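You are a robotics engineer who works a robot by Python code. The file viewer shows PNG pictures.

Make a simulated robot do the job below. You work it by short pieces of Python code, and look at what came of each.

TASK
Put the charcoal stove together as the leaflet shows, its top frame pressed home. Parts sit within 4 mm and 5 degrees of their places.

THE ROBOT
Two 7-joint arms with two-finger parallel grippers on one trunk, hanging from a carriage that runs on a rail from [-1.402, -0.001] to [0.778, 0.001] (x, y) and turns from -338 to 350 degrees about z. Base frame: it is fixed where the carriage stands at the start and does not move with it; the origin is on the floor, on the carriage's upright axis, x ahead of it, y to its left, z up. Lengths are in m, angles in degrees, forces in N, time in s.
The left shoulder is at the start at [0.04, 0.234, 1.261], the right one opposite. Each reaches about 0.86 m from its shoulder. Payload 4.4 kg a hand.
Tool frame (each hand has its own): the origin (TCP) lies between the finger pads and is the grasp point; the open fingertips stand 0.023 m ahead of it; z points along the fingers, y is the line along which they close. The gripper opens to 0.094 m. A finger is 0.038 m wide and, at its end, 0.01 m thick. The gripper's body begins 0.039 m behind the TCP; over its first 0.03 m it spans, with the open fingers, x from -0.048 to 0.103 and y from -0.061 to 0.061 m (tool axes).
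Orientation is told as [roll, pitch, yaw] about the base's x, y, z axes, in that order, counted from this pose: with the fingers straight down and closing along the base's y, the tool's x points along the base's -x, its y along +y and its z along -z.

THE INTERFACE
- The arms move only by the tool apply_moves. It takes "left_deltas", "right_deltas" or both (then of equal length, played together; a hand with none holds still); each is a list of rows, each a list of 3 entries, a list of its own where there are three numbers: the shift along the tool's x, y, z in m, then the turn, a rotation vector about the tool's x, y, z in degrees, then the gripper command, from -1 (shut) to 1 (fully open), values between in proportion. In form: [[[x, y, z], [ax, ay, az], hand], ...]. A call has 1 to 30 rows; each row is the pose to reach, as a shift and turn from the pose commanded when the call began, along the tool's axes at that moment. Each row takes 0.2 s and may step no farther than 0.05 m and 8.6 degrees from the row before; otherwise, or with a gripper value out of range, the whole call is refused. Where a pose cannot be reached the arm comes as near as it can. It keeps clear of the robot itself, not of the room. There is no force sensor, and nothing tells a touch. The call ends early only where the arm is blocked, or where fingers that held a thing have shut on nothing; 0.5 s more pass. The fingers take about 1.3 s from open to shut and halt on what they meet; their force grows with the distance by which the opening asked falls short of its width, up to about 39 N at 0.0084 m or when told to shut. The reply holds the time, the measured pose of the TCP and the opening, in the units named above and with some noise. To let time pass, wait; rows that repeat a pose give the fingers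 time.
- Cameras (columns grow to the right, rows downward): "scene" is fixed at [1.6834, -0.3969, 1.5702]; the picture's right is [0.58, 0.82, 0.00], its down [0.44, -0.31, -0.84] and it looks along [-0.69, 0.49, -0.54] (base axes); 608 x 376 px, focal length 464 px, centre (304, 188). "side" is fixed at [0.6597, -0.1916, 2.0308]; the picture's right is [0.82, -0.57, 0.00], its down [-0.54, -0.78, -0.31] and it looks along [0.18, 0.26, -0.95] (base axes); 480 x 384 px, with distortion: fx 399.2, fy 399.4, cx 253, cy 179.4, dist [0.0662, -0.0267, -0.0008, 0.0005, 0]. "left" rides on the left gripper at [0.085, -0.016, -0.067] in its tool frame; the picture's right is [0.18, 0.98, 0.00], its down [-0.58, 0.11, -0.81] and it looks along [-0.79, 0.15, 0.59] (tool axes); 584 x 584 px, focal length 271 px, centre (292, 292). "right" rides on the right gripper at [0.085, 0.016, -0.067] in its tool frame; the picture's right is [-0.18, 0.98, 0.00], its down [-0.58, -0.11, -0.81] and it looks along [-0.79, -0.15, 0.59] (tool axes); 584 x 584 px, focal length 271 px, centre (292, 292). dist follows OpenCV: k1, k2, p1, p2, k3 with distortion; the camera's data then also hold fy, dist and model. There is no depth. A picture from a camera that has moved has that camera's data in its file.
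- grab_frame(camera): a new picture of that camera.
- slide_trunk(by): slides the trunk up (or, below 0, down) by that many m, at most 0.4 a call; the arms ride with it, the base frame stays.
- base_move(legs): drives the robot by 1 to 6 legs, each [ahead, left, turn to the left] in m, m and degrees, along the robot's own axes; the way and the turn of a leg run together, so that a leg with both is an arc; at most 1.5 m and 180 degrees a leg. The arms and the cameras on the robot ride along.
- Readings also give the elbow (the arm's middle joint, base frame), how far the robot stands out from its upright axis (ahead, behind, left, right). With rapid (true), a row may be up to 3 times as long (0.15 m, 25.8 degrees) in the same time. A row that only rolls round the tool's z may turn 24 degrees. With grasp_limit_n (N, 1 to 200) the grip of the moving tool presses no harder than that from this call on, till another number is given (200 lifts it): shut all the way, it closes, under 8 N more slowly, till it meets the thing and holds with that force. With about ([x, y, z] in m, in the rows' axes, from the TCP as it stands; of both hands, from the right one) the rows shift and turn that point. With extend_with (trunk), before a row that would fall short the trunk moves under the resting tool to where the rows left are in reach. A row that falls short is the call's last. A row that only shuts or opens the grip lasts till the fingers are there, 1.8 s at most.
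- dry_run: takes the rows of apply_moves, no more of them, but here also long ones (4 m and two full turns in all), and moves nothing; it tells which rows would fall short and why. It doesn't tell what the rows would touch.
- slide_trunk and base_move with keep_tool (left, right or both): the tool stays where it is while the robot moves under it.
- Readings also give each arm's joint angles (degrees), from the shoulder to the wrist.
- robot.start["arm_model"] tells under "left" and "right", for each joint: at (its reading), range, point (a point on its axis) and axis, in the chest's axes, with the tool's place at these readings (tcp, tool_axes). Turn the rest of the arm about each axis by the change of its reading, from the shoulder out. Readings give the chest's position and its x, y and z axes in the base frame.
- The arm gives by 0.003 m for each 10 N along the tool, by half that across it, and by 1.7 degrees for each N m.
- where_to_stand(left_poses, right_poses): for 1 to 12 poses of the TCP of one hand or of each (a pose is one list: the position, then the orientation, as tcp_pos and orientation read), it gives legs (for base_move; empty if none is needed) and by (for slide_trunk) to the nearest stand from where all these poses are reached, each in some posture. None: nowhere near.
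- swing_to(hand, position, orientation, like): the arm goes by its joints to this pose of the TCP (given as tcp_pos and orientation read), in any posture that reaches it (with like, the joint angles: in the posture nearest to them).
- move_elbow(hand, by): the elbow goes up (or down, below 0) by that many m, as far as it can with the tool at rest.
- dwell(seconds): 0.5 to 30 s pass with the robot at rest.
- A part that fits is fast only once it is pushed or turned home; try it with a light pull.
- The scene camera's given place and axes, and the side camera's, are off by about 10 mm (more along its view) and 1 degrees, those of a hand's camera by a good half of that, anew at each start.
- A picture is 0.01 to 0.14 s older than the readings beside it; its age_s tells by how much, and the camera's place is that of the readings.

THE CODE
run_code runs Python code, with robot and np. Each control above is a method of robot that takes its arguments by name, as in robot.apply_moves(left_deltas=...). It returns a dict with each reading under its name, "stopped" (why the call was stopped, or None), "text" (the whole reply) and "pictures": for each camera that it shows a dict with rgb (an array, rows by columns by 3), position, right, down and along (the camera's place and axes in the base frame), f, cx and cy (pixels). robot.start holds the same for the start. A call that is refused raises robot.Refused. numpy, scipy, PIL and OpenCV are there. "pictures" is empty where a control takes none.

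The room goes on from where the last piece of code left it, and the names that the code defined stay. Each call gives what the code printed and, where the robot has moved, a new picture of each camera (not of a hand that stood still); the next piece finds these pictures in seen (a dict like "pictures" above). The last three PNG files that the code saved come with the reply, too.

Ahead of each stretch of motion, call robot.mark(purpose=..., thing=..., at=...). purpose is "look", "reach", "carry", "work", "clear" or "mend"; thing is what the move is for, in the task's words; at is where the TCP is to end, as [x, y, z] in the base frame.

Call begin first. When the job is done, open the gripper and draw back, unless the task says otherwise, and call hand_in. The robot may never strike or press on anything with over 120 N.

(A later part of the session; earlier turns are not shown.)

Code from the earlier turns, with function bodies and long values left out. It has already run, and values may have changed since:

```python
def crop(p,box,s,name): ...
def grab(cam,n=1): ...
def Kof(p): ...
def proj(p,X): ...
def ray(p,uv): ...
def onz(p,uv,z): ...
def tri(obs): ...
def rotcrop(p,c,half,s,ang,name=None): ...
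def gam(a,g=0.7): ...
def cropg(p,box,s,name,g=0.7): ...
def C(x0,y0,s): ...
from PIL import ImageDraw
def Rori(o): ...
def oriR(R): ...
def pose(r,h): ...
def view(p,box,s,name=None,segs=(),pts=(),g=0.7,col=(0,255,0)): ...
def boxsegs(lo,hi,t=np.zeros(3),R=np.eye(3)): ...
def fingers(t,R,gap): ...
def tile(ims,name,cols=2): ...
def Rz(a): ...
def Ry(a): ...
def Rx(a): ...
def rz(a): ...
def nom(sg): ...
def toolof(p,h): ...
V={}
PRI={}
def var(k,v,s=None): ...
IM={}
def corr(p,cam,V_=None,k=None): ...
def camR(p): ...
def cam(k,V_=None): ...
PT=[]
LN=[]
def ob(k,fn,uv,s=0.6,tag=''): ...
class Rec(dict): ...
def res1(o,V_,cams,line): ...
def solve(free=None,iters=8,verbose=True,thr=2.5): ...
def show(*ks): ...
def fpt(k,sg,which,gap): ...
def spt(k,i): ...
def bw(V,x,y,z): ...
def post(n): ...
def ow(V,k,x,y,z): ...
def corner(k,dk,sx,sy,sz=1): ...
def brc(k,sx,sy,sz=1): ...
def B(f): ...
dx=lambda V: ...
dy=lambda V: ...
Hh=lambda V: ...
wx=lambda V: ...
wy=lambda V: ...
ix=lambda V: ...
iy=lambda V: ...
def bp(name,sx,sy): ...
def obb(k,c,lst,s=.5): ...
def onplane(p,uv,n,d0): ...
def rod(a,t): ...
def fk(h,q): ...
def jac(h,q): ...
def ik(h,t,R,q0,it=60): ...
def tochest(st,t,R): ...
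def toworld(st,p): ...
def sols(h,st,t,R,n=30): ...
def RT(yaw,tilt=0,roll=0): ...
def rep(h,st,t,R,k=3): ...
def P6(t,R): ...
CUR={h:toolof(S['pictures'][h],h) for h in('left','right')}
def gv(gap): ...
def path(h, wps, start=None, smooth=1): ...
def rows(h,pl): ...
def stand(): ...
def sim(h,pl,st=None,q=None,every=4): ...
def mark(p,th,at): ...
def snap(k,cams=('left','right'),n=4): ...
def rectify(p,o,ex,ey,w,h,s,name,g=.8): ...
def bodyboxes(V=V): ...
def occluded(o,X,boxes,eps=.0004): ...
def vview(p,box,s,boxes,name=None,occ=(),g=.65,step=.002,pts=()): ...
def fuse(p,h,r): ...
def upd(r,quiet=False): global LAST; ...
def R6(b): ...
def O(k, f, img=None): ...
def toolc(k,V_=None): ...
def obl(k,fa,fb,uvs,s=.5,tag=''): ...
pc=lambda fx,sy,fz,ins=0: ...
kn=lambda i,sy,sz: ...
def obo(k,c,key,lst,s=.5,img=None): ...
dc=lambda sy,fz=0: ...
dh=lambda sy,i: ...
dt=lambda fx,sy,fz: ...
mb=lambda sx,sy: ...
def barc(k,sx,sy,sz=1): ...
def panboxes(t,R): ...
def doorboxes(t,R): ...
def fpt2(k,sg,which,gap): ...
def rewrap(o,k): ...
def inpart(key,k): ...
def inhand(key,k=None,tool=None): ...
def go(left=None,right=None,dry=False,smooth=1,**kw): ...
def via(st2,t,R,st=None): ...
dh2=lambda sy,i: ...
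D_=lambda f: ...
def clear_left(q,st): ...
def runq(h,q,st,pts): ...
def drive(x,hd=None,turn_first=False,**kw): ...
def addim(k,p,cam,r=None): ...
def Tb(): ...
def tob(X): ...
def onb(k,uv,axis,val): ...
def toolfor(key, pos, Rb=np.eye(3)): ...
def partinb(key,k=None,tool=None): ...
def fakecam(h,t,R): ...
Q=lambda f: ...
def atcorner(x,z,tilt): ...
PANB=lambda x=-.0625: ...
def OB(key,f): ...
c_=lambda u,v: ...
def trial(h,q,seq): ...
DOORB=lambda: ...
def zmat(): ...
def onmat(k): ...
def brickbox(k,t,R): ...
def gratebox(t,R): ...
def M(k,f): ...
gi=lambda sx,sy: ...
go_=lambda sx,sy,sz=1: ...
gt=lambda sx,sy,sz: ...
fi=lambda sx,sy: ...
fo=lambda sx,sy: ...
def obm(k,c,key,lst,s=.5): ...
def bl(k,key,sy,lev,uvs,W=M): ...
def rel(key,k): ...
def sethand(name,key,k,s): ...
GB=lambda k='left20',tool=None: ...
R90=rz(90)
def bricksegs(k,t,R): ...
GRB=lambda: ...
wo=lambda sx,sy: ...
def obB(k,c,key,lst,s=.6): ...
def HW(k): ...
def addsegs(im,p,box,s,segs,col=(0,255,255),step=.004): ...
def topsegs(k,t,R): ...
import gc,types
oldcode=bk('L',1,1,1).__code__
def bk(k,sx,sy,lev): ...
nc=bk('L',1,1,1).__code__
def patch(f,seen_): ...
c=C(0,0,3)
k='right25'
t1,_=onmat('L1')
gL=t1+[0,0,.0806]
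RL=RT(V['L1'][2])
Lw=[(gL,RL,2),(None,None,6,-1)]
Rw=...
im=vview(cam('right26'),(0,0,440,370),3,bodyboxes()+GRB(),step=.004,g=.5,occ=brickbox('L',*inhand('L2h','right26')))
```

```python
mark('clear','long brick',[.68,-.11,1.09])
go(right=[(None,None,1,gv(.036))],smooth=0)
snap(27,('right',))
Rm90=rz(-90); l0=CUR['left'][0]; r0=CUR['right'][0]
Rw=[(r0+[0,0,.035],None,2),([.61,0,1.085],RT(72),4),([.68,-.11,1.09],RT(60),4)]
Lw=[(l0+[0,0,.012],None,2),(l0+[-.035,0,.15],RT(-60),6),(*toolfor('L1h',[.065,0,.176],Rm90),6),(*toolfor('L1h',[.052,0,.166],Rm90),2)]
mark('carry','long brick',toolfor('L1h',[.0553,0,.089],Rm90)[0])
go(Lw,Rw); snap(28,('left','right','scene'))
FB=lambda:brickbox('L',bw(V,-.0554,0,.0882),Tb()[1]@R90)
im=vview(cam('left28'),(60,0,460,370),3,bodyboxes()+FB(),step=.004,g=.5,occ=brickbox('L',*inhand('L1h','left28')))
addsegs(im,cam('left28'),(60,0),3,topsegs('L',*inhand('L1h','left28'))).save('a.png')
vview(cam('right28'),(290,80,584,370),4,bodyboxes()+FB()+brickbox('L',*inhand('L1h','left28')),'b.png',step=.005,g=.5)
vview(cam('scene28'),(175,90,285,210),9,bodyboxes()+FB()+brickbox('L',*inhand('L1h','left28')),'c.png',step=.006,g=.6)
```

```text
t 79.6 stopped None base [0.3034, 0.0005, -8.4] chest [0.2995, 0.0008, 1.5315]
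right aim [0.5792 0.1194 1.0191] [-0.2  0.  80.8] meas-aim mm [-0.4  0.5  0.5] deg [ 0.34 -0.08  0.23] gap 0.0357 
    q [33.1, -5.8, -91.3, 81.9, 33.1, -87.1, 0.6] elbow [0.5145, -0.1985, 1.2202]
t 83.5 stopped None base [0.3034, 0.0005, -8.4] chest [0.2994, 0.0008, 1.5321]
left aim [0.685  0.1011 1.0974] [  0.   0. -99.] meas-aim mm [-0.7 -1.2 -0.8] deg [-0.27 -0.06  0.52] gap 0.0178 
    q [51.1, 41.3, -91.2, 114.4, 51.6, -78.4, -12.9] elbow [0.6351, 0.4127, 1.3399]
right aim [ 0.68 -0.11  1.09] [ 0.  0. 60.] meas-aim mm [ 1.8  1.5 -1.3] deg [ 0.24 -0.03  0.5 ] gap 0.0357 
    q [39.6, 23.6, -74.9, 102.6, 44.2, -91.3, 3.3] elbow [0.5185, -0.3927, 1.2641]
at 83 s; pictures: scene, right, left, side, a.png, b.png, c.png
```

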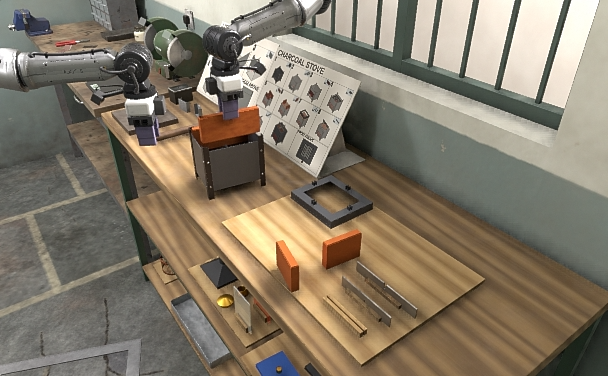

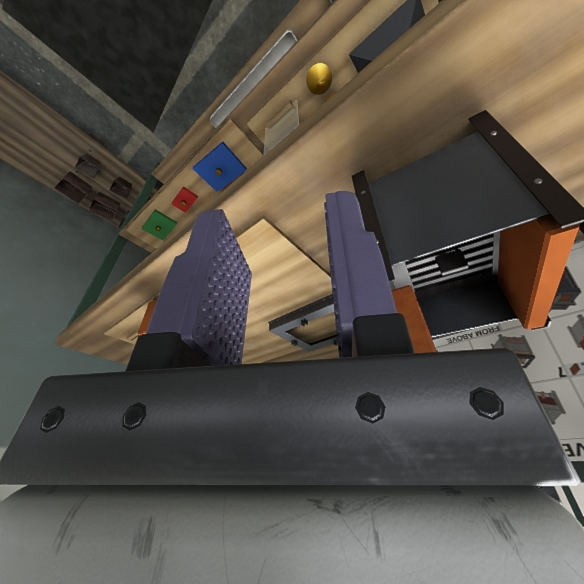

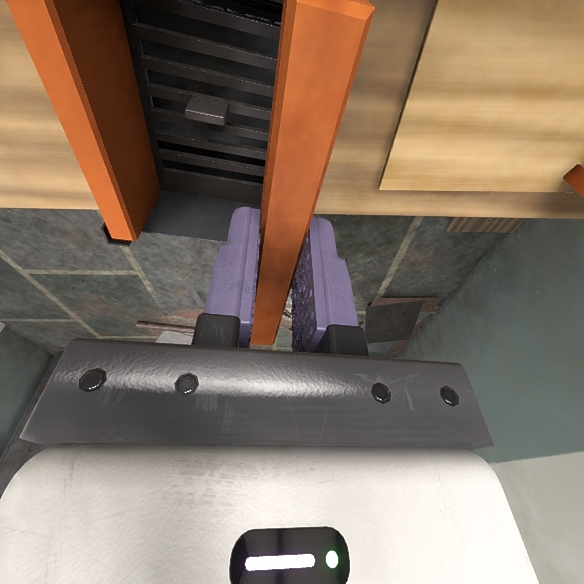

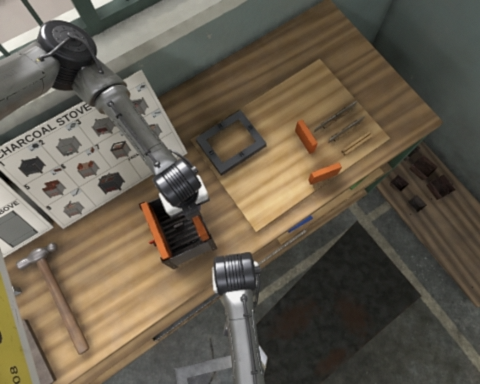

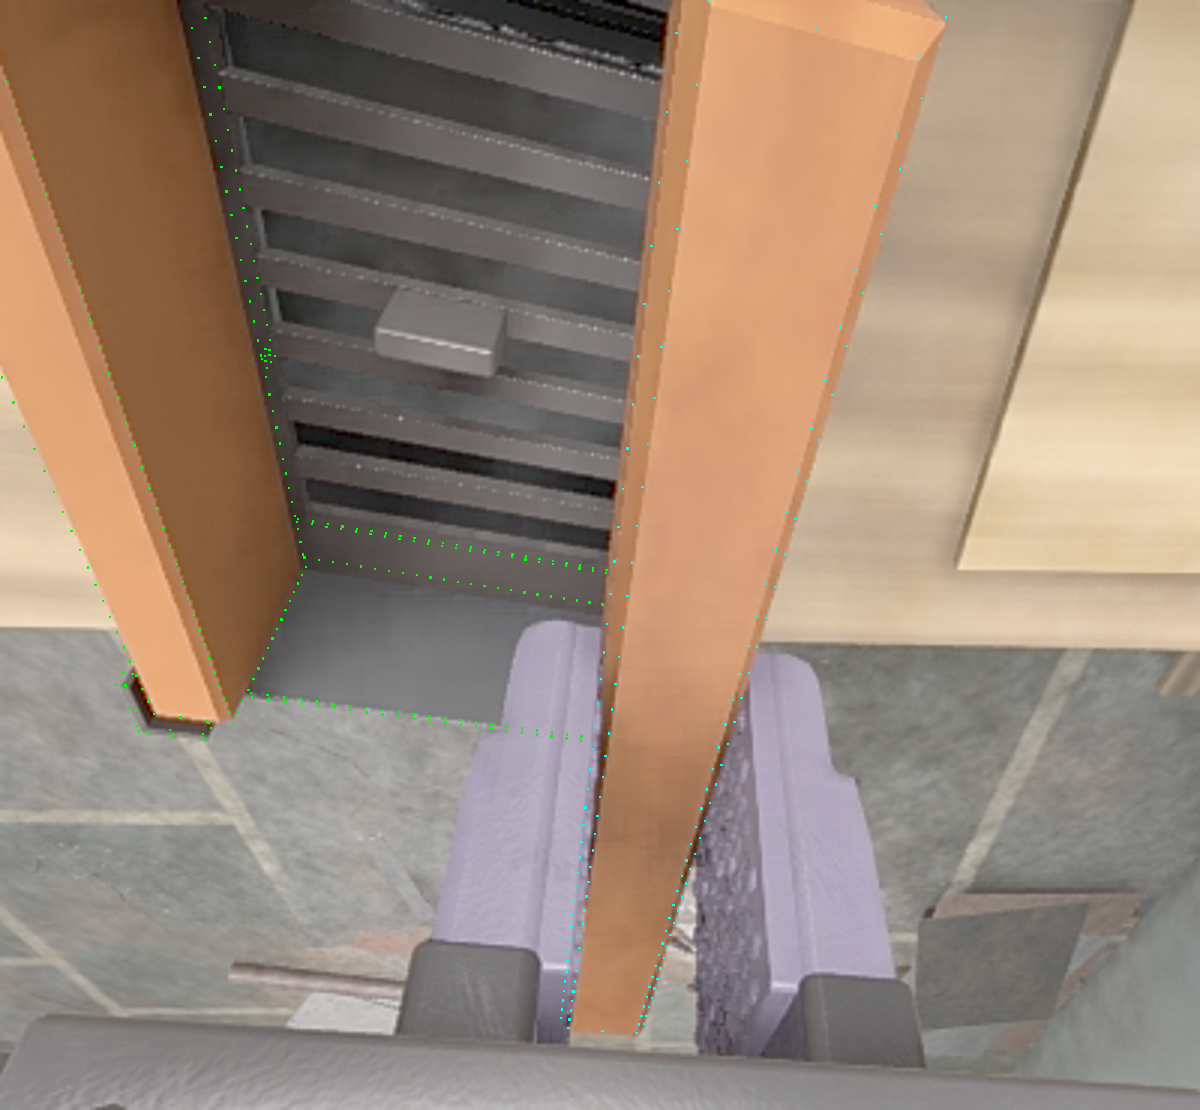

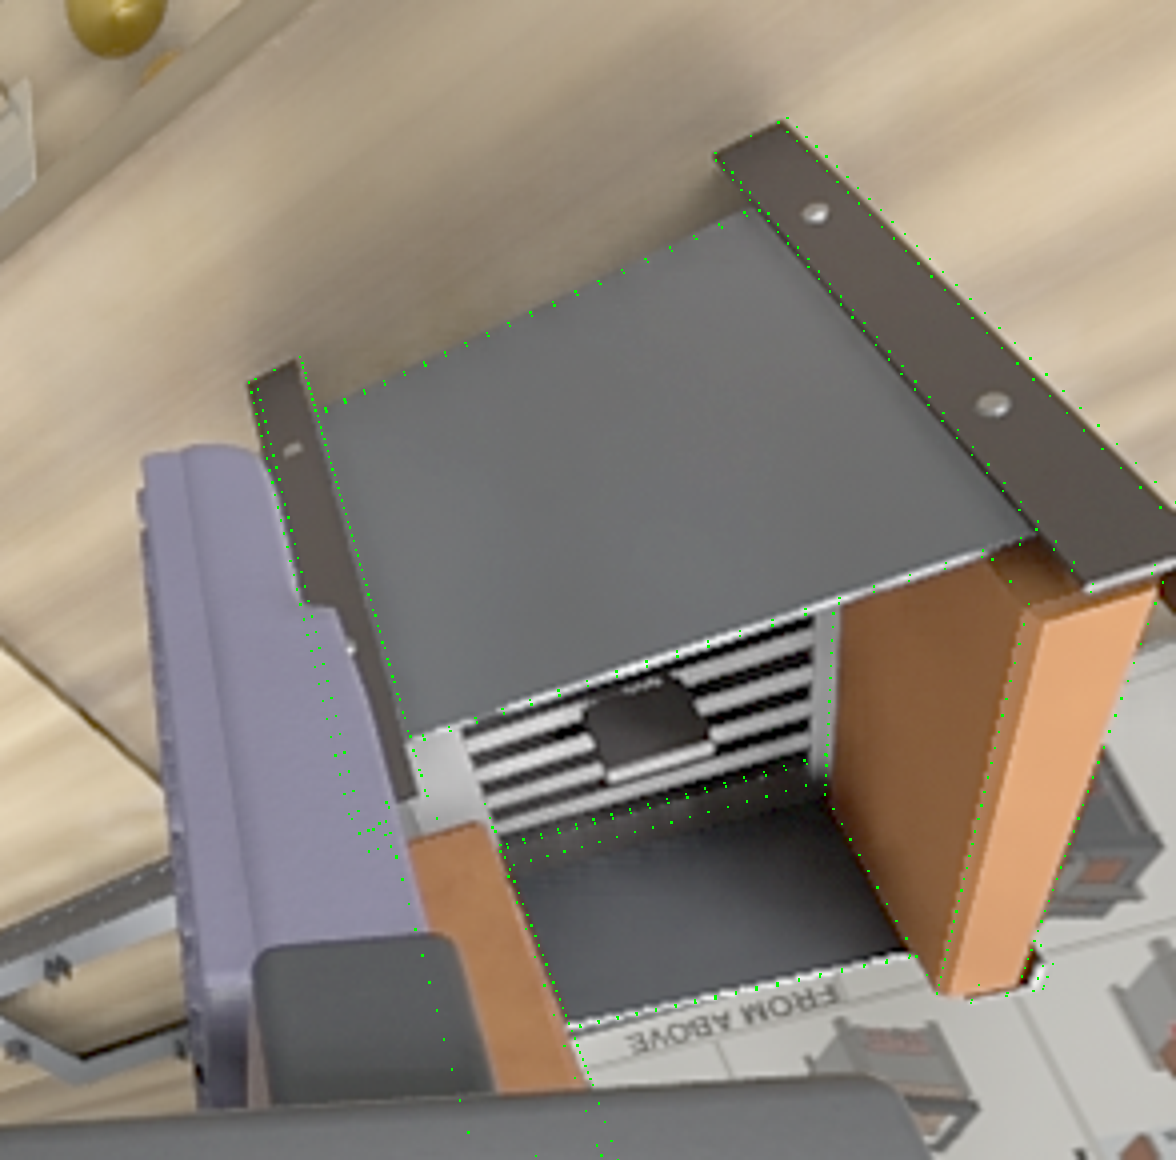

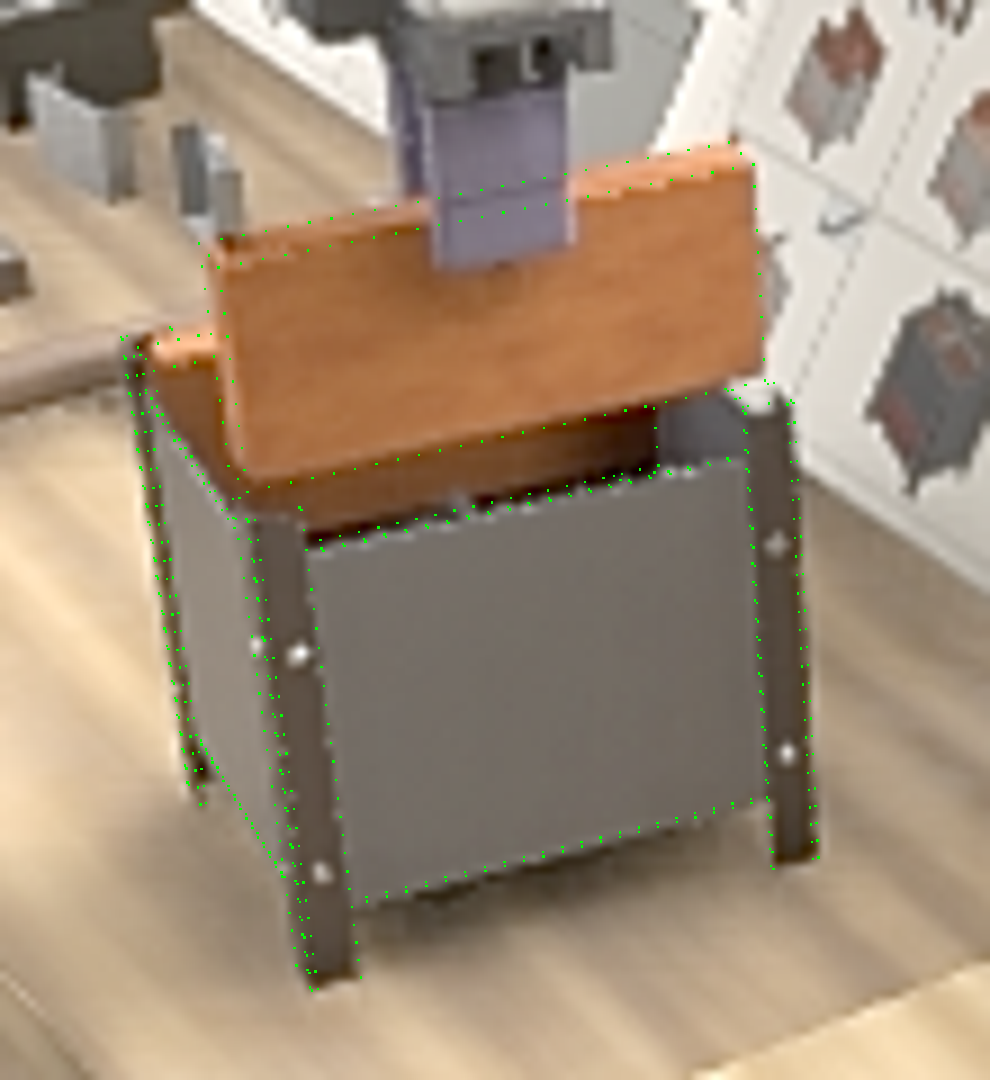

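```python
var('Fb',[-.0554,0,.0882,0,0,90],np.array([.002,.001,.001,.3,.05,.5]))
c=C(60,0,3); k='left28'
obb(k,c,[('pt',-1,-1,(141,731)),('ptx',-1,-1,(208,738)),('pty',-1,-1,(124,684))],.6); obl(k,wo(-1,-1),wo(1,-1),[c(250,696),c(500,728)],.6)
ob(k,corner('mat','matd',-1,-1),c(958,570),.6,'m'); obB(k,c,'grb',[(gi(-1,1),(304,507))],.8)
obB(k,c,'Fb',[(bk('L',-1,1,3),(155,715)),(bk('L',-1,-1,3),(221,723))])
def bl(k,key,sy,lev,uvs,W=M,ty=None): ty=ty or key; obl(k,W(key,bk(ty,-1,sy,lev)),W(key,bk(ty,1,sy,lev)),uvs,.5,key+'l')
bl(k,'Fb',-1,3,[c(0,100)],OB,'L'); bl(k,'Fb',-1,2,[c(0,37)],OB,'L')
obo(k,c,'L1h',[(bk('L',1,-1,3),(573,1033)),(bk('L',1,1,3),(637,1037)),(bk('L',-1,1,3),(920,61)),(bk('L',-1,1,2),(946,19)),(bk('L',-1,-1,3),(711,2))],.5,k); bl(k,'L1h',-1,2,[c(681,0)],HW(k)); bl(k,'L1h',-1,1,[c(665,0)],HW(k))
c=C(290,80,4); k2='right28'
obb(k2,c,[('pb',-1,-1,(783,118)),('pbx',-1,-1,(710,154)),('ry0',-1,-1,(816,213)),('ry1',-1,-1,(993,404)),('ptx',-1,-1,(1090,583)),('pb',1,-1,(246,383)),('pbx',1,-1,(297,357)),('ry0',1,-1,(292,450)),('pt',-1,1,(1037,990))],.5)
obB(k2,c,'Fb',[(bk('L',-1,-1,3),(1043,623)),(bk('L',-1,1,3),(1151,592)),(bk('L',1,-1,3),(951,997)),(bk('L',-1,-1,2),(1029,608))])
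obo(k2,c,'L1h',[(bk('L',1,-1,1),(486,826))],.7,k); obl(k2,O('L1h',bk('L',1,-1,1),k),O('L1h',bk('L',1,-1,2),k),[c(590,1085)])
obo('scene28',C(175,90,9),'L1h',[(bk('L',1,1,2),(226,272)),(bk('L',1,1,1),(249,472)),(bk('L',-1,1,2),(757,165)),(bk('L',-1,1,1),(766,368))],.5,k)
solve(thr=3.5); show('L1h','Fb','brd','i_left28'); print(partinb('L1h','left28'))
CUR['left']=toolc('left28')
go([(*toolfor('L1h',[.0525,0,.150],Rm90),3),(*toolfor('L1h',[.0525,0,.137],Rm90),3)]); snap(29,('left','right'))
im=vview(cam('left29'),(30,0,460,370),3,bodyboxes()+FB(),step=.004,g=.5,occ=brickbox('L',*inhand('L1h','left29'))+GRB())
addsegs(im,cam('left29'),(30,0),3,topsegs('L',*inhand('L1h','left29'))).save('a.png')
p=dict(cam('right28')); p['rgb']=IM['right29']['rgb']
vview(p,(350,200,584,370),5,bodyboxes()+FB()+brickbox('L',*inhand('L1h',tool=CUR['left'])),'b.png',step=.005,g=.5,occ=GRB())
```

```text
rms 0.81 1356
  big left10 ob-1,-1 [ 1.7 -0.5]
  big right11 gto-1,-1 [ 1.5 -0.7]
  big right20 grh#5 [-2.1 -0.2]
  big left24 L1l [1.9]
  big right28  [-3.3]
L1h [ 0.0001 -0.0002 -0.0801 -0.3494 -0.1605  0.1141] +- [0.0003 0.0002 0.0004 0.1547 0.1861 0.0986]
Fb [-0.0553  0.001   0.0907  0.0281  0.0211 89.9473] +- [0.0004 0.0004 0.0004 0.2914 0.0491 0.1507]
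brd [0.079  0.0448 0.0092 0.069 ] +- [0.0002 0.0004 0.     0.0002]
i_left28 [-0.0006  0.0003 -0.0011  0.0051  0.0766  0.0159] +- [0.0005 0.0005 0.0004 0.0867 0.0843 0.0846]
(array([ 0.0508, -0.0011,  0.1667]), array([ -0.1971,  -0.3987, -89.3127]))
t 85.4 stopped None base [0.3034, 0.0005, -8.4] chest [0.2994, 0.0008, 1.5321]
left aim [0.6854 0.101  1.0678] [  0.3   0.2 -99.2] meas-aim mm [ 2.2 -2.2 -0.4] deg [ 0.11  0.01 -0.44] gap 0.0178 
    q [49.2, 39.8, -92.4, 110.0, 49.4, -75.8, -15.0] elbow [0.63, 0.4066, 1.3293]
at 85 s; pictures: scene, left, side, a.png, b.png
```

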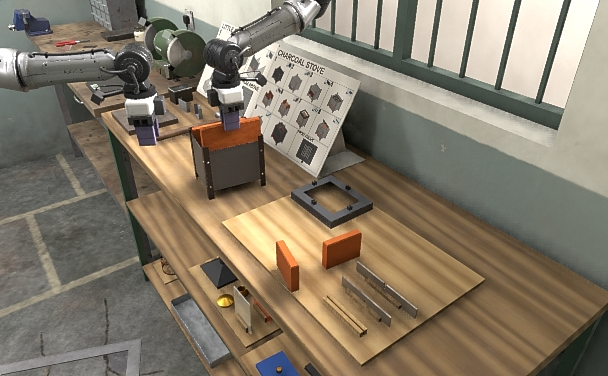

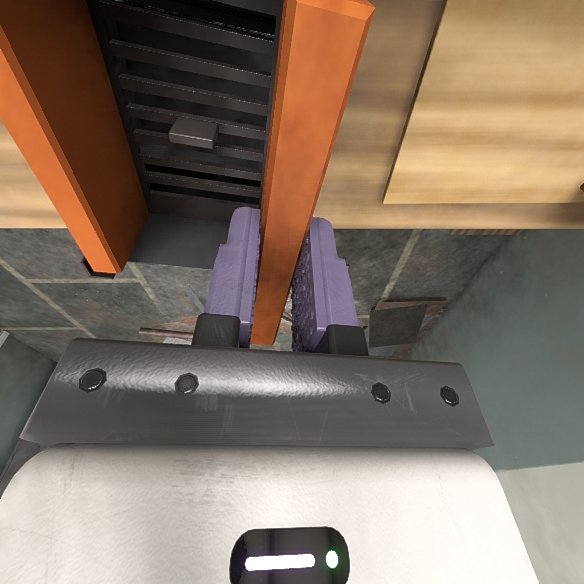

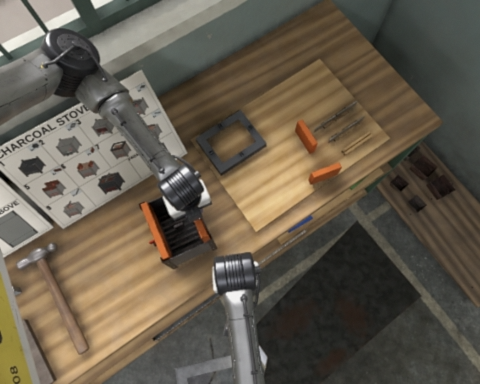

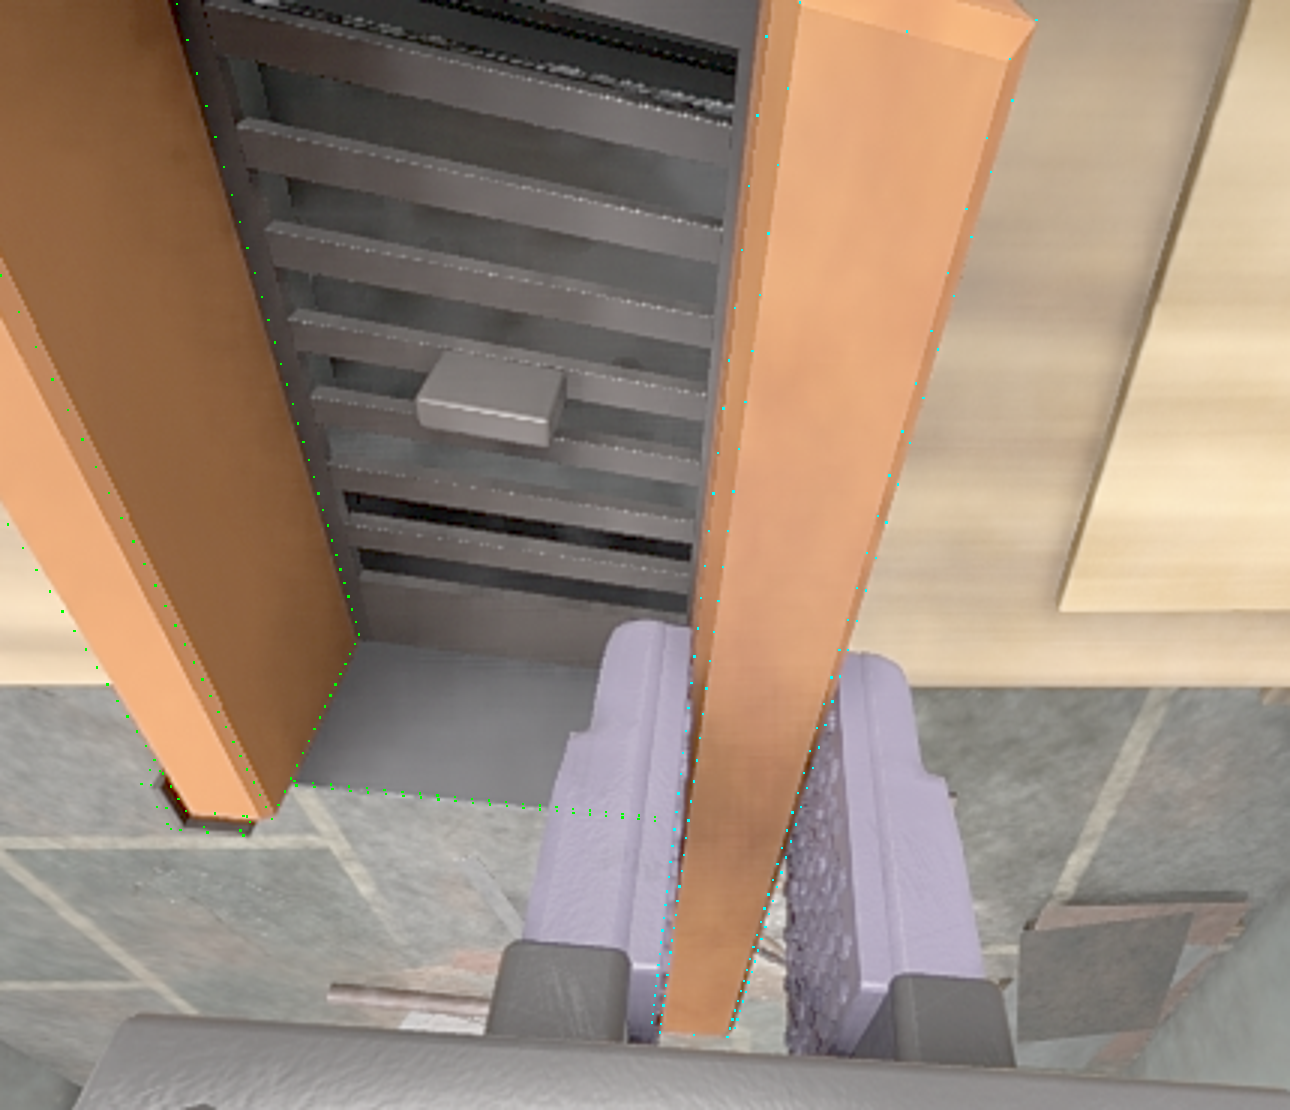

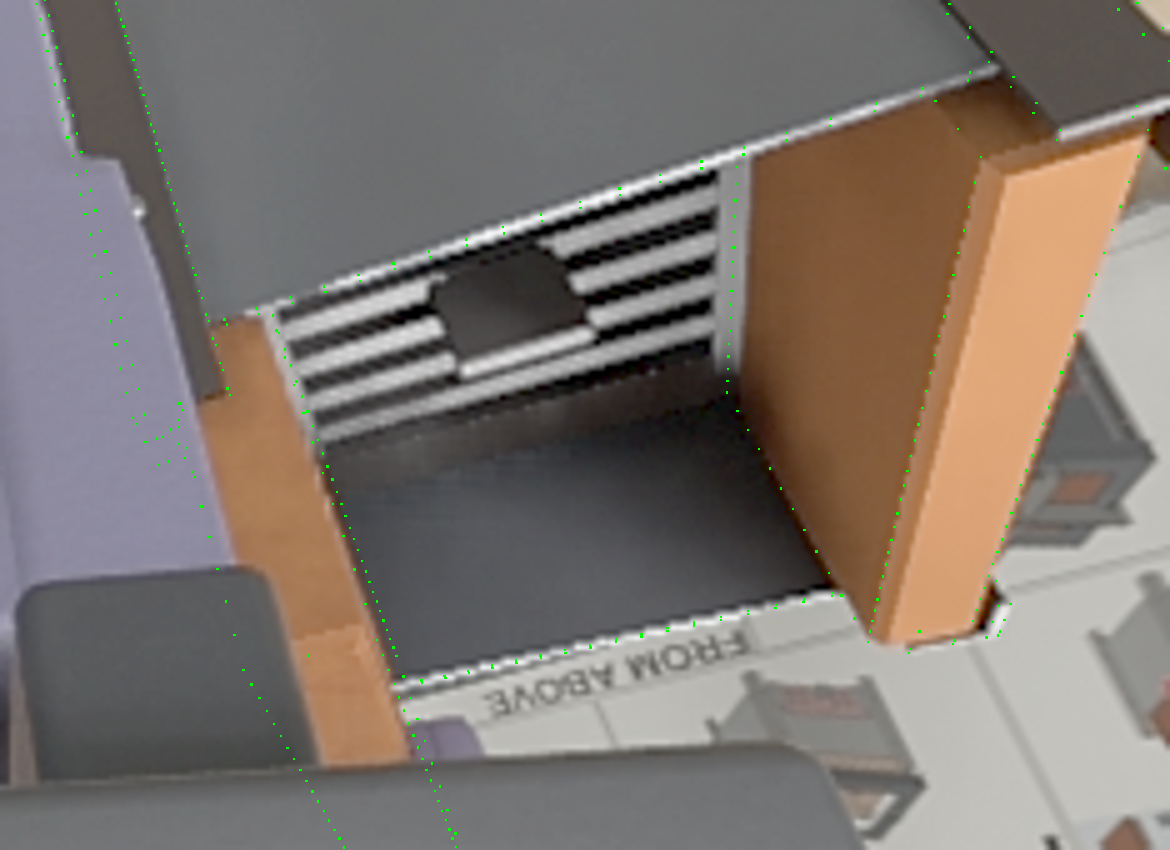

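```python
LN[:]=[o for o in LN if not(o[0]=='right28' and o[4]=='')]
c=C(30,0,3); k='left29'
obb(k,c,[('pt',-1,-1,(178,829)),('ptx',-1,-1,(252,837)),('pty',-1,-1,(151,784))],.6); obl(k,wo(-1,-1),wo(1,-1),[c(300,785),c(550,811)],.6)
ob(k,corner('mat','matd',-1,-1),c(1059,611),.6,'m'); obB(k,c,'grb',[(gi(-1,1),(359,571)),(gi(1,-1),(741,49))],.7)
obB(k,c,'Fb',[(bk('L',-1,1,3),(192,814)),(bk('L',-1,-1,3),(262,821))]); bl(k,'Fb',-1,3,[c(0,311)],OB,'L'); bl(k,'Fb',-1,2,[c(0,256)],OB,'L')
PRI['Fb']=(np.array([-.0554,0,.0895,0,0,90]),PRI['Fb'][1]); PRI['grb']=(np.array([0,0,.0845,0,0,90]),PRI['grb'][1])
solve(verbose=False); show('Fb','grb','i_left29'); t,e=partinb('L1h','left29'); print(t,e)
CUR['left']=toolc('left29'); y=float(np.clip(t[1],-.0005,.0005))
go([(*toolfor('L1h',[.053,y,.103],Rm90),4),(*toolfor('L1h',[.0552,y,.094],Rm90),2),(*toolfor('L1h',[.0553,y,.0898],Rm90),2)]); snap(30,('left','right'))
im=vview(cam('left30'),(0,0,460,370),3,bodyboxes()+FB(),step=.004,g=.5,occ=brickbox('L',*inhand('L1h','left30'))+GRB())
addsegs(im,cam('left30'),(0,0),3,topsegs('L',*inhand('L1h','left30'))).save('a.png')
p=dict(cam('right28')); p['rgb']=IM['right30']['rgb']
vview(p,(350,200,584,370),5,bodyboxes()+FB()+brickbox('L',*inhand('L1h',tool=CUR['left'])),'b.png',step=.005,g=.5,occ=GRB())
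```

```text
Fb [-0.0554  0.0008  0.0911  0.0338  0.0178 89.9515] +- [0.0004 0.0003 0.0003 0.2892 0.0491 0.1288]
grb [ 0.0009 -0.0004  0.0841 -0.0001  0.0002 89.5052] +- [0.0003 0.0003 0.0005 0.01   0.01   0.1602]
i_left29 [-0.0003 -0.0001 -0.0013 -0.0222 -0.0515 -0.0043] +- [0.0005 0.0004 0.0005 0.0873 0.081  0.0815]
[ 0.0544 -0.0007  0.1374] [ -0.1169   0.0598 -90.3661]
t 87.4 stopped None base [0.3034, 0.0005, -8.4] chest [0.2994, 0.0009, 1.5322]
left aim [0.6879 0.1001 1.0205] [  0.4   0.2 -99.3] meas-aim mm [-0.7 -0.9  0.1] deg [ 0.31  0.08 -0.03] gap 0.0178 
    q [45.8, 37.4, -93.4, 103.0, 46.5, -71.1, -16.6] elbow [0.6264, 0.3915, 1.3097]
at 87 s; pictures: scene, left, side, a.png, b.png
```

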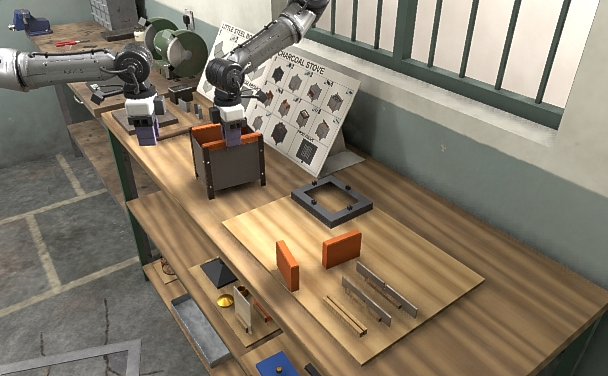

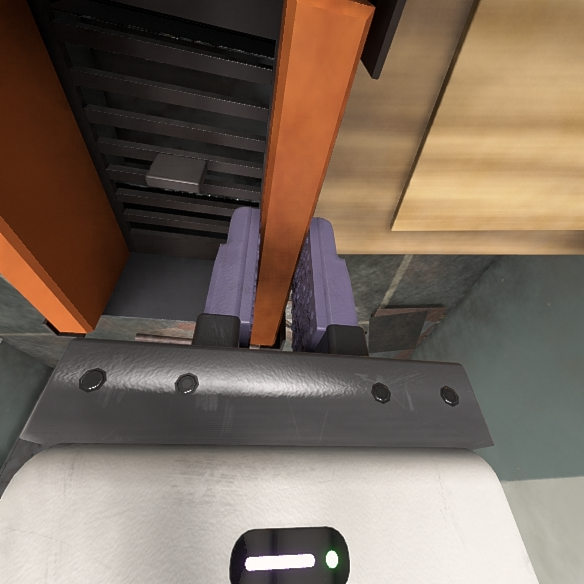

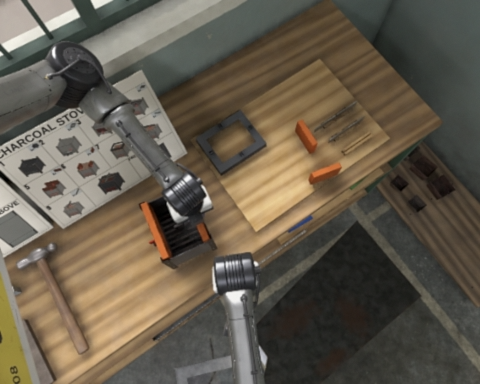

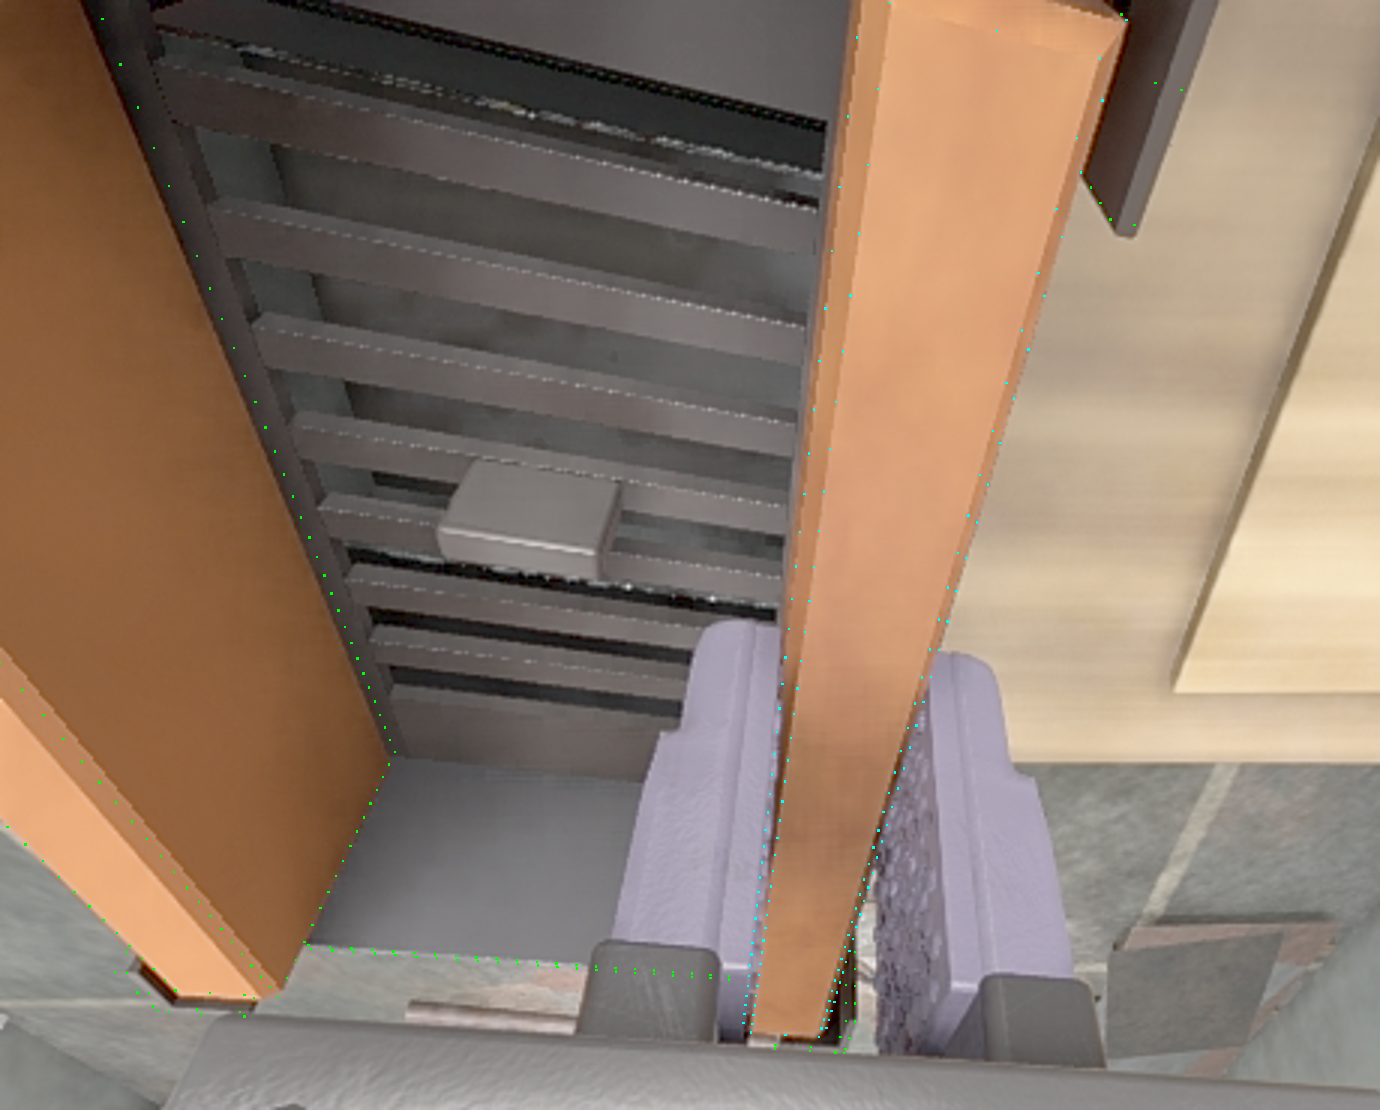

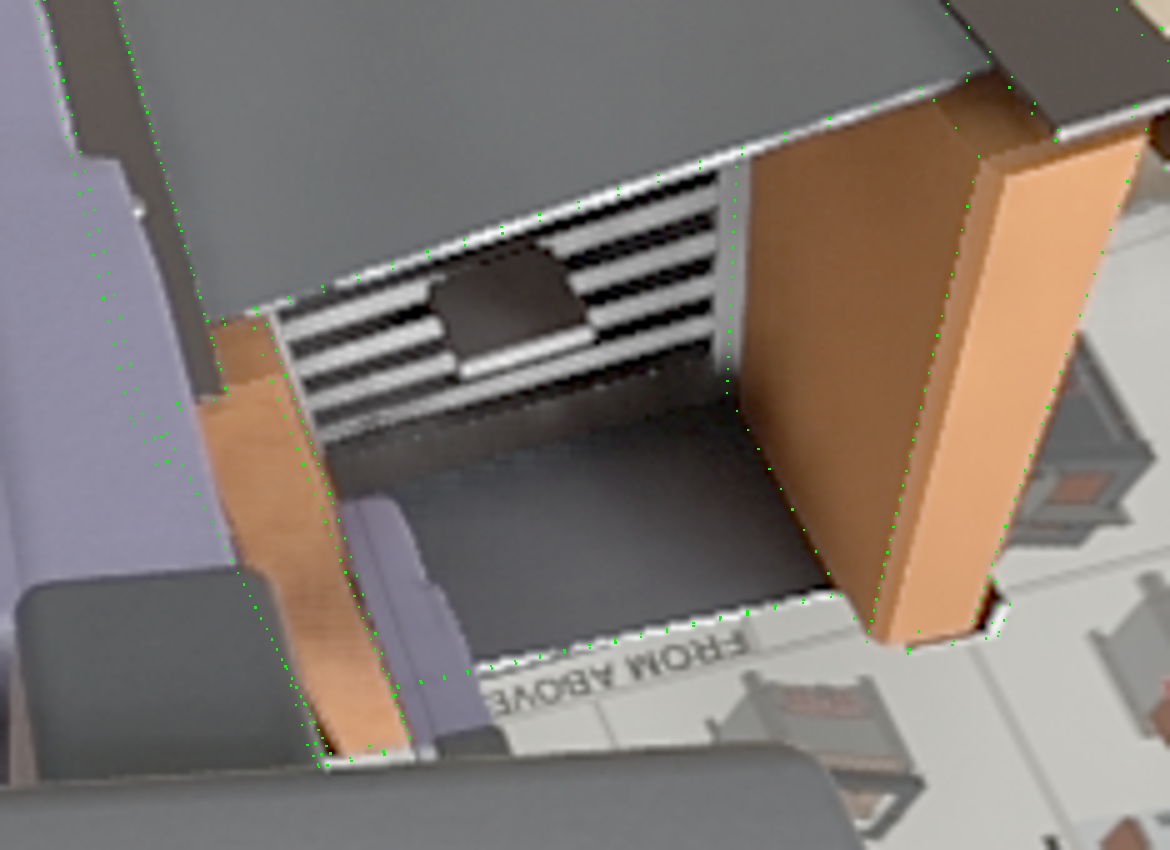

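```python
c=C(0,0,3); k='left30'
obb(k,c,[('pt',-1,-1,(168,1008)),('ptx',-1,-1,(246,1014)),('pty',-1,-1,(126,966)),('pty',1,1,(1135,238)),('pt',1,-1,(846,1051))],.6); obl(k,wo(-1,-1),wo(1,-1),[c(310,946),c(580,968)],.6)
obl(k,bp('pt',1,1),bp('pt',1,-1),[c(1219,0)],.6)
ob(k,corner('mat','matd',-1,-1),c(1174,692),.6,'m'); obB(k,c,'grb',[(gi(-1,1),(391,706))],.7)
obB(k,c,'Fb',[(bk('L',-1,1,3),(177,995)),(bk('L',-1,-1,3),(261,1000))]); bl(k,'Fb',-1,3,[c(0,697)],OB,'L'); bl(k,'Fb',-1,2,[c(0,646)],OB,'L'); bl(k,'Fb',-1,1,[c(80,0),c(385,745)],OB,'L'); bl(k,'Fb',1,3,[c(0,816)],OB,'L')
solve(thr=3.5); show('Fb','grb','brd','cham','bdim','post','L1h','i_left30'); t,e=partinb('L1h','left30'); print(t,e)
for sx in(-1,1):
    for lev in(1,2): print('back',tob(O('L1h',bk('L',sx,-1,lev),k)(V)),tob(O('L1h',bk('L',sx,1,lev),k)(V))[0].round(4),'front',tob(OB('Fb',bk('L',-sx,-1,lev))(V)))
print(ix(V))
```

```text
rms 0.81 1401
  big left10 ob-1,-1 [ 1.7 -0.5]
  big right11 gto-1,-1 [ 1.5 -0.7]
  big left17 S2#0 [ 0.6 -1.8]
  big right20 grh#5 [-2.  -0.2]
  big left30 grb#0 [-0.4 -4.1]
  big left24 L1l [1.9]
Fb [-0.0551  0.0009  0.091  -0.2949  0.0168 89.9224] +- [0.0003 0.0003 0.0003 0.1919 0.0488 0.1082]
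grb [ 0.0008 -0.0006  0.0843  0.0001  0.0002 89.6126] +- [0.0002 0.0003 0.0004 0.01   0.01   0.1514]
brd [0.0791 0.0449 0.0091 0.069 ] +- [0.0002 0.0004 0.     0.0002]
cham [0.0018 0.003 ] +- [0.     0.0001]
bdim [0.0682 0.0831 0.1598] +- [0.0001 0.0001 0.0002]
post [0.0154 0.0019] +- [0.0001 0.0001]
L1h [ 0.0001 -0.0002 -0.0801 -0.4103 -0.1757  0.2496] +- [0.0003 0.0002 0.0004 0.1531 0.1856 0.0982]
i_left30 [-0.0003  0.0001 -0.0013  0.0087 -0.0146 -0.0828] +- [0.0003 0.0003 0.0003 0.0766 0.0703 0.0678]
[ 0.0539 -0.0001  0.0909] [ -0.2099   0.2875 -89.9742]
back [0.0447 0.079  0.0942] 0.063 front [-0.0459  0.08    0.094 ]
back [0.0449 0.0786 0.1573] 0.0632 front [-0.0462  0.08    0.1571]
back [ 0.0448 -0.0792  0.0935] 0.063 front [-0.0461 -0.0782  0.094 ]
back [ 0.045  -0.0795  0.1565] 0.0633 front [-0.0464 -0.0782  0.1571]
0.06475956857763884
at 87 s; pictures: none, as the robot has not moved
```

```python
PT[:]=[o for o in PT if not(o[0] in('left30','left29','left28') and o[4]=='grb#0')]
t,R=CUR['left']; Rb=Tb()[1]
go([(t+Rb@[.0008,0,.0015],R,1),(t+Rb@[.0019,0,.0012],R,1)],smooth=0); snap(31,('left',))
tile([view(cam('left30'),(0,200,300,370),4.5,g=.5),view(cam('left31'),(0,200,300,370),4.5,g=.5)],'a.png',1)
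tile([view(cam('left30'),(270,0,420,100),5,g=.5),view(cam('left31'),(270,0,420,100),5,g=.5)],'b.png',2)
```

```text
t 88.3 stopped None base [0.3034, 0.0005, -8.4] chest [0.2993, 0.0008, 1.5321]
left aim [0.6897 0.0998 1.0217] [  0.4   0.2 -99.3] meas-aim mm [-0.9  0.7  0.1] deg [0.21 0.13 0.15] gap 0.0178 
    q [45.9, 37.4, -93.3, 102.7, 46.9, -71.1, -16.8] elbow [0.6264, 0.3915, 1.3097]
at 88 s; pictures: scene, side, a.png, b.png
```

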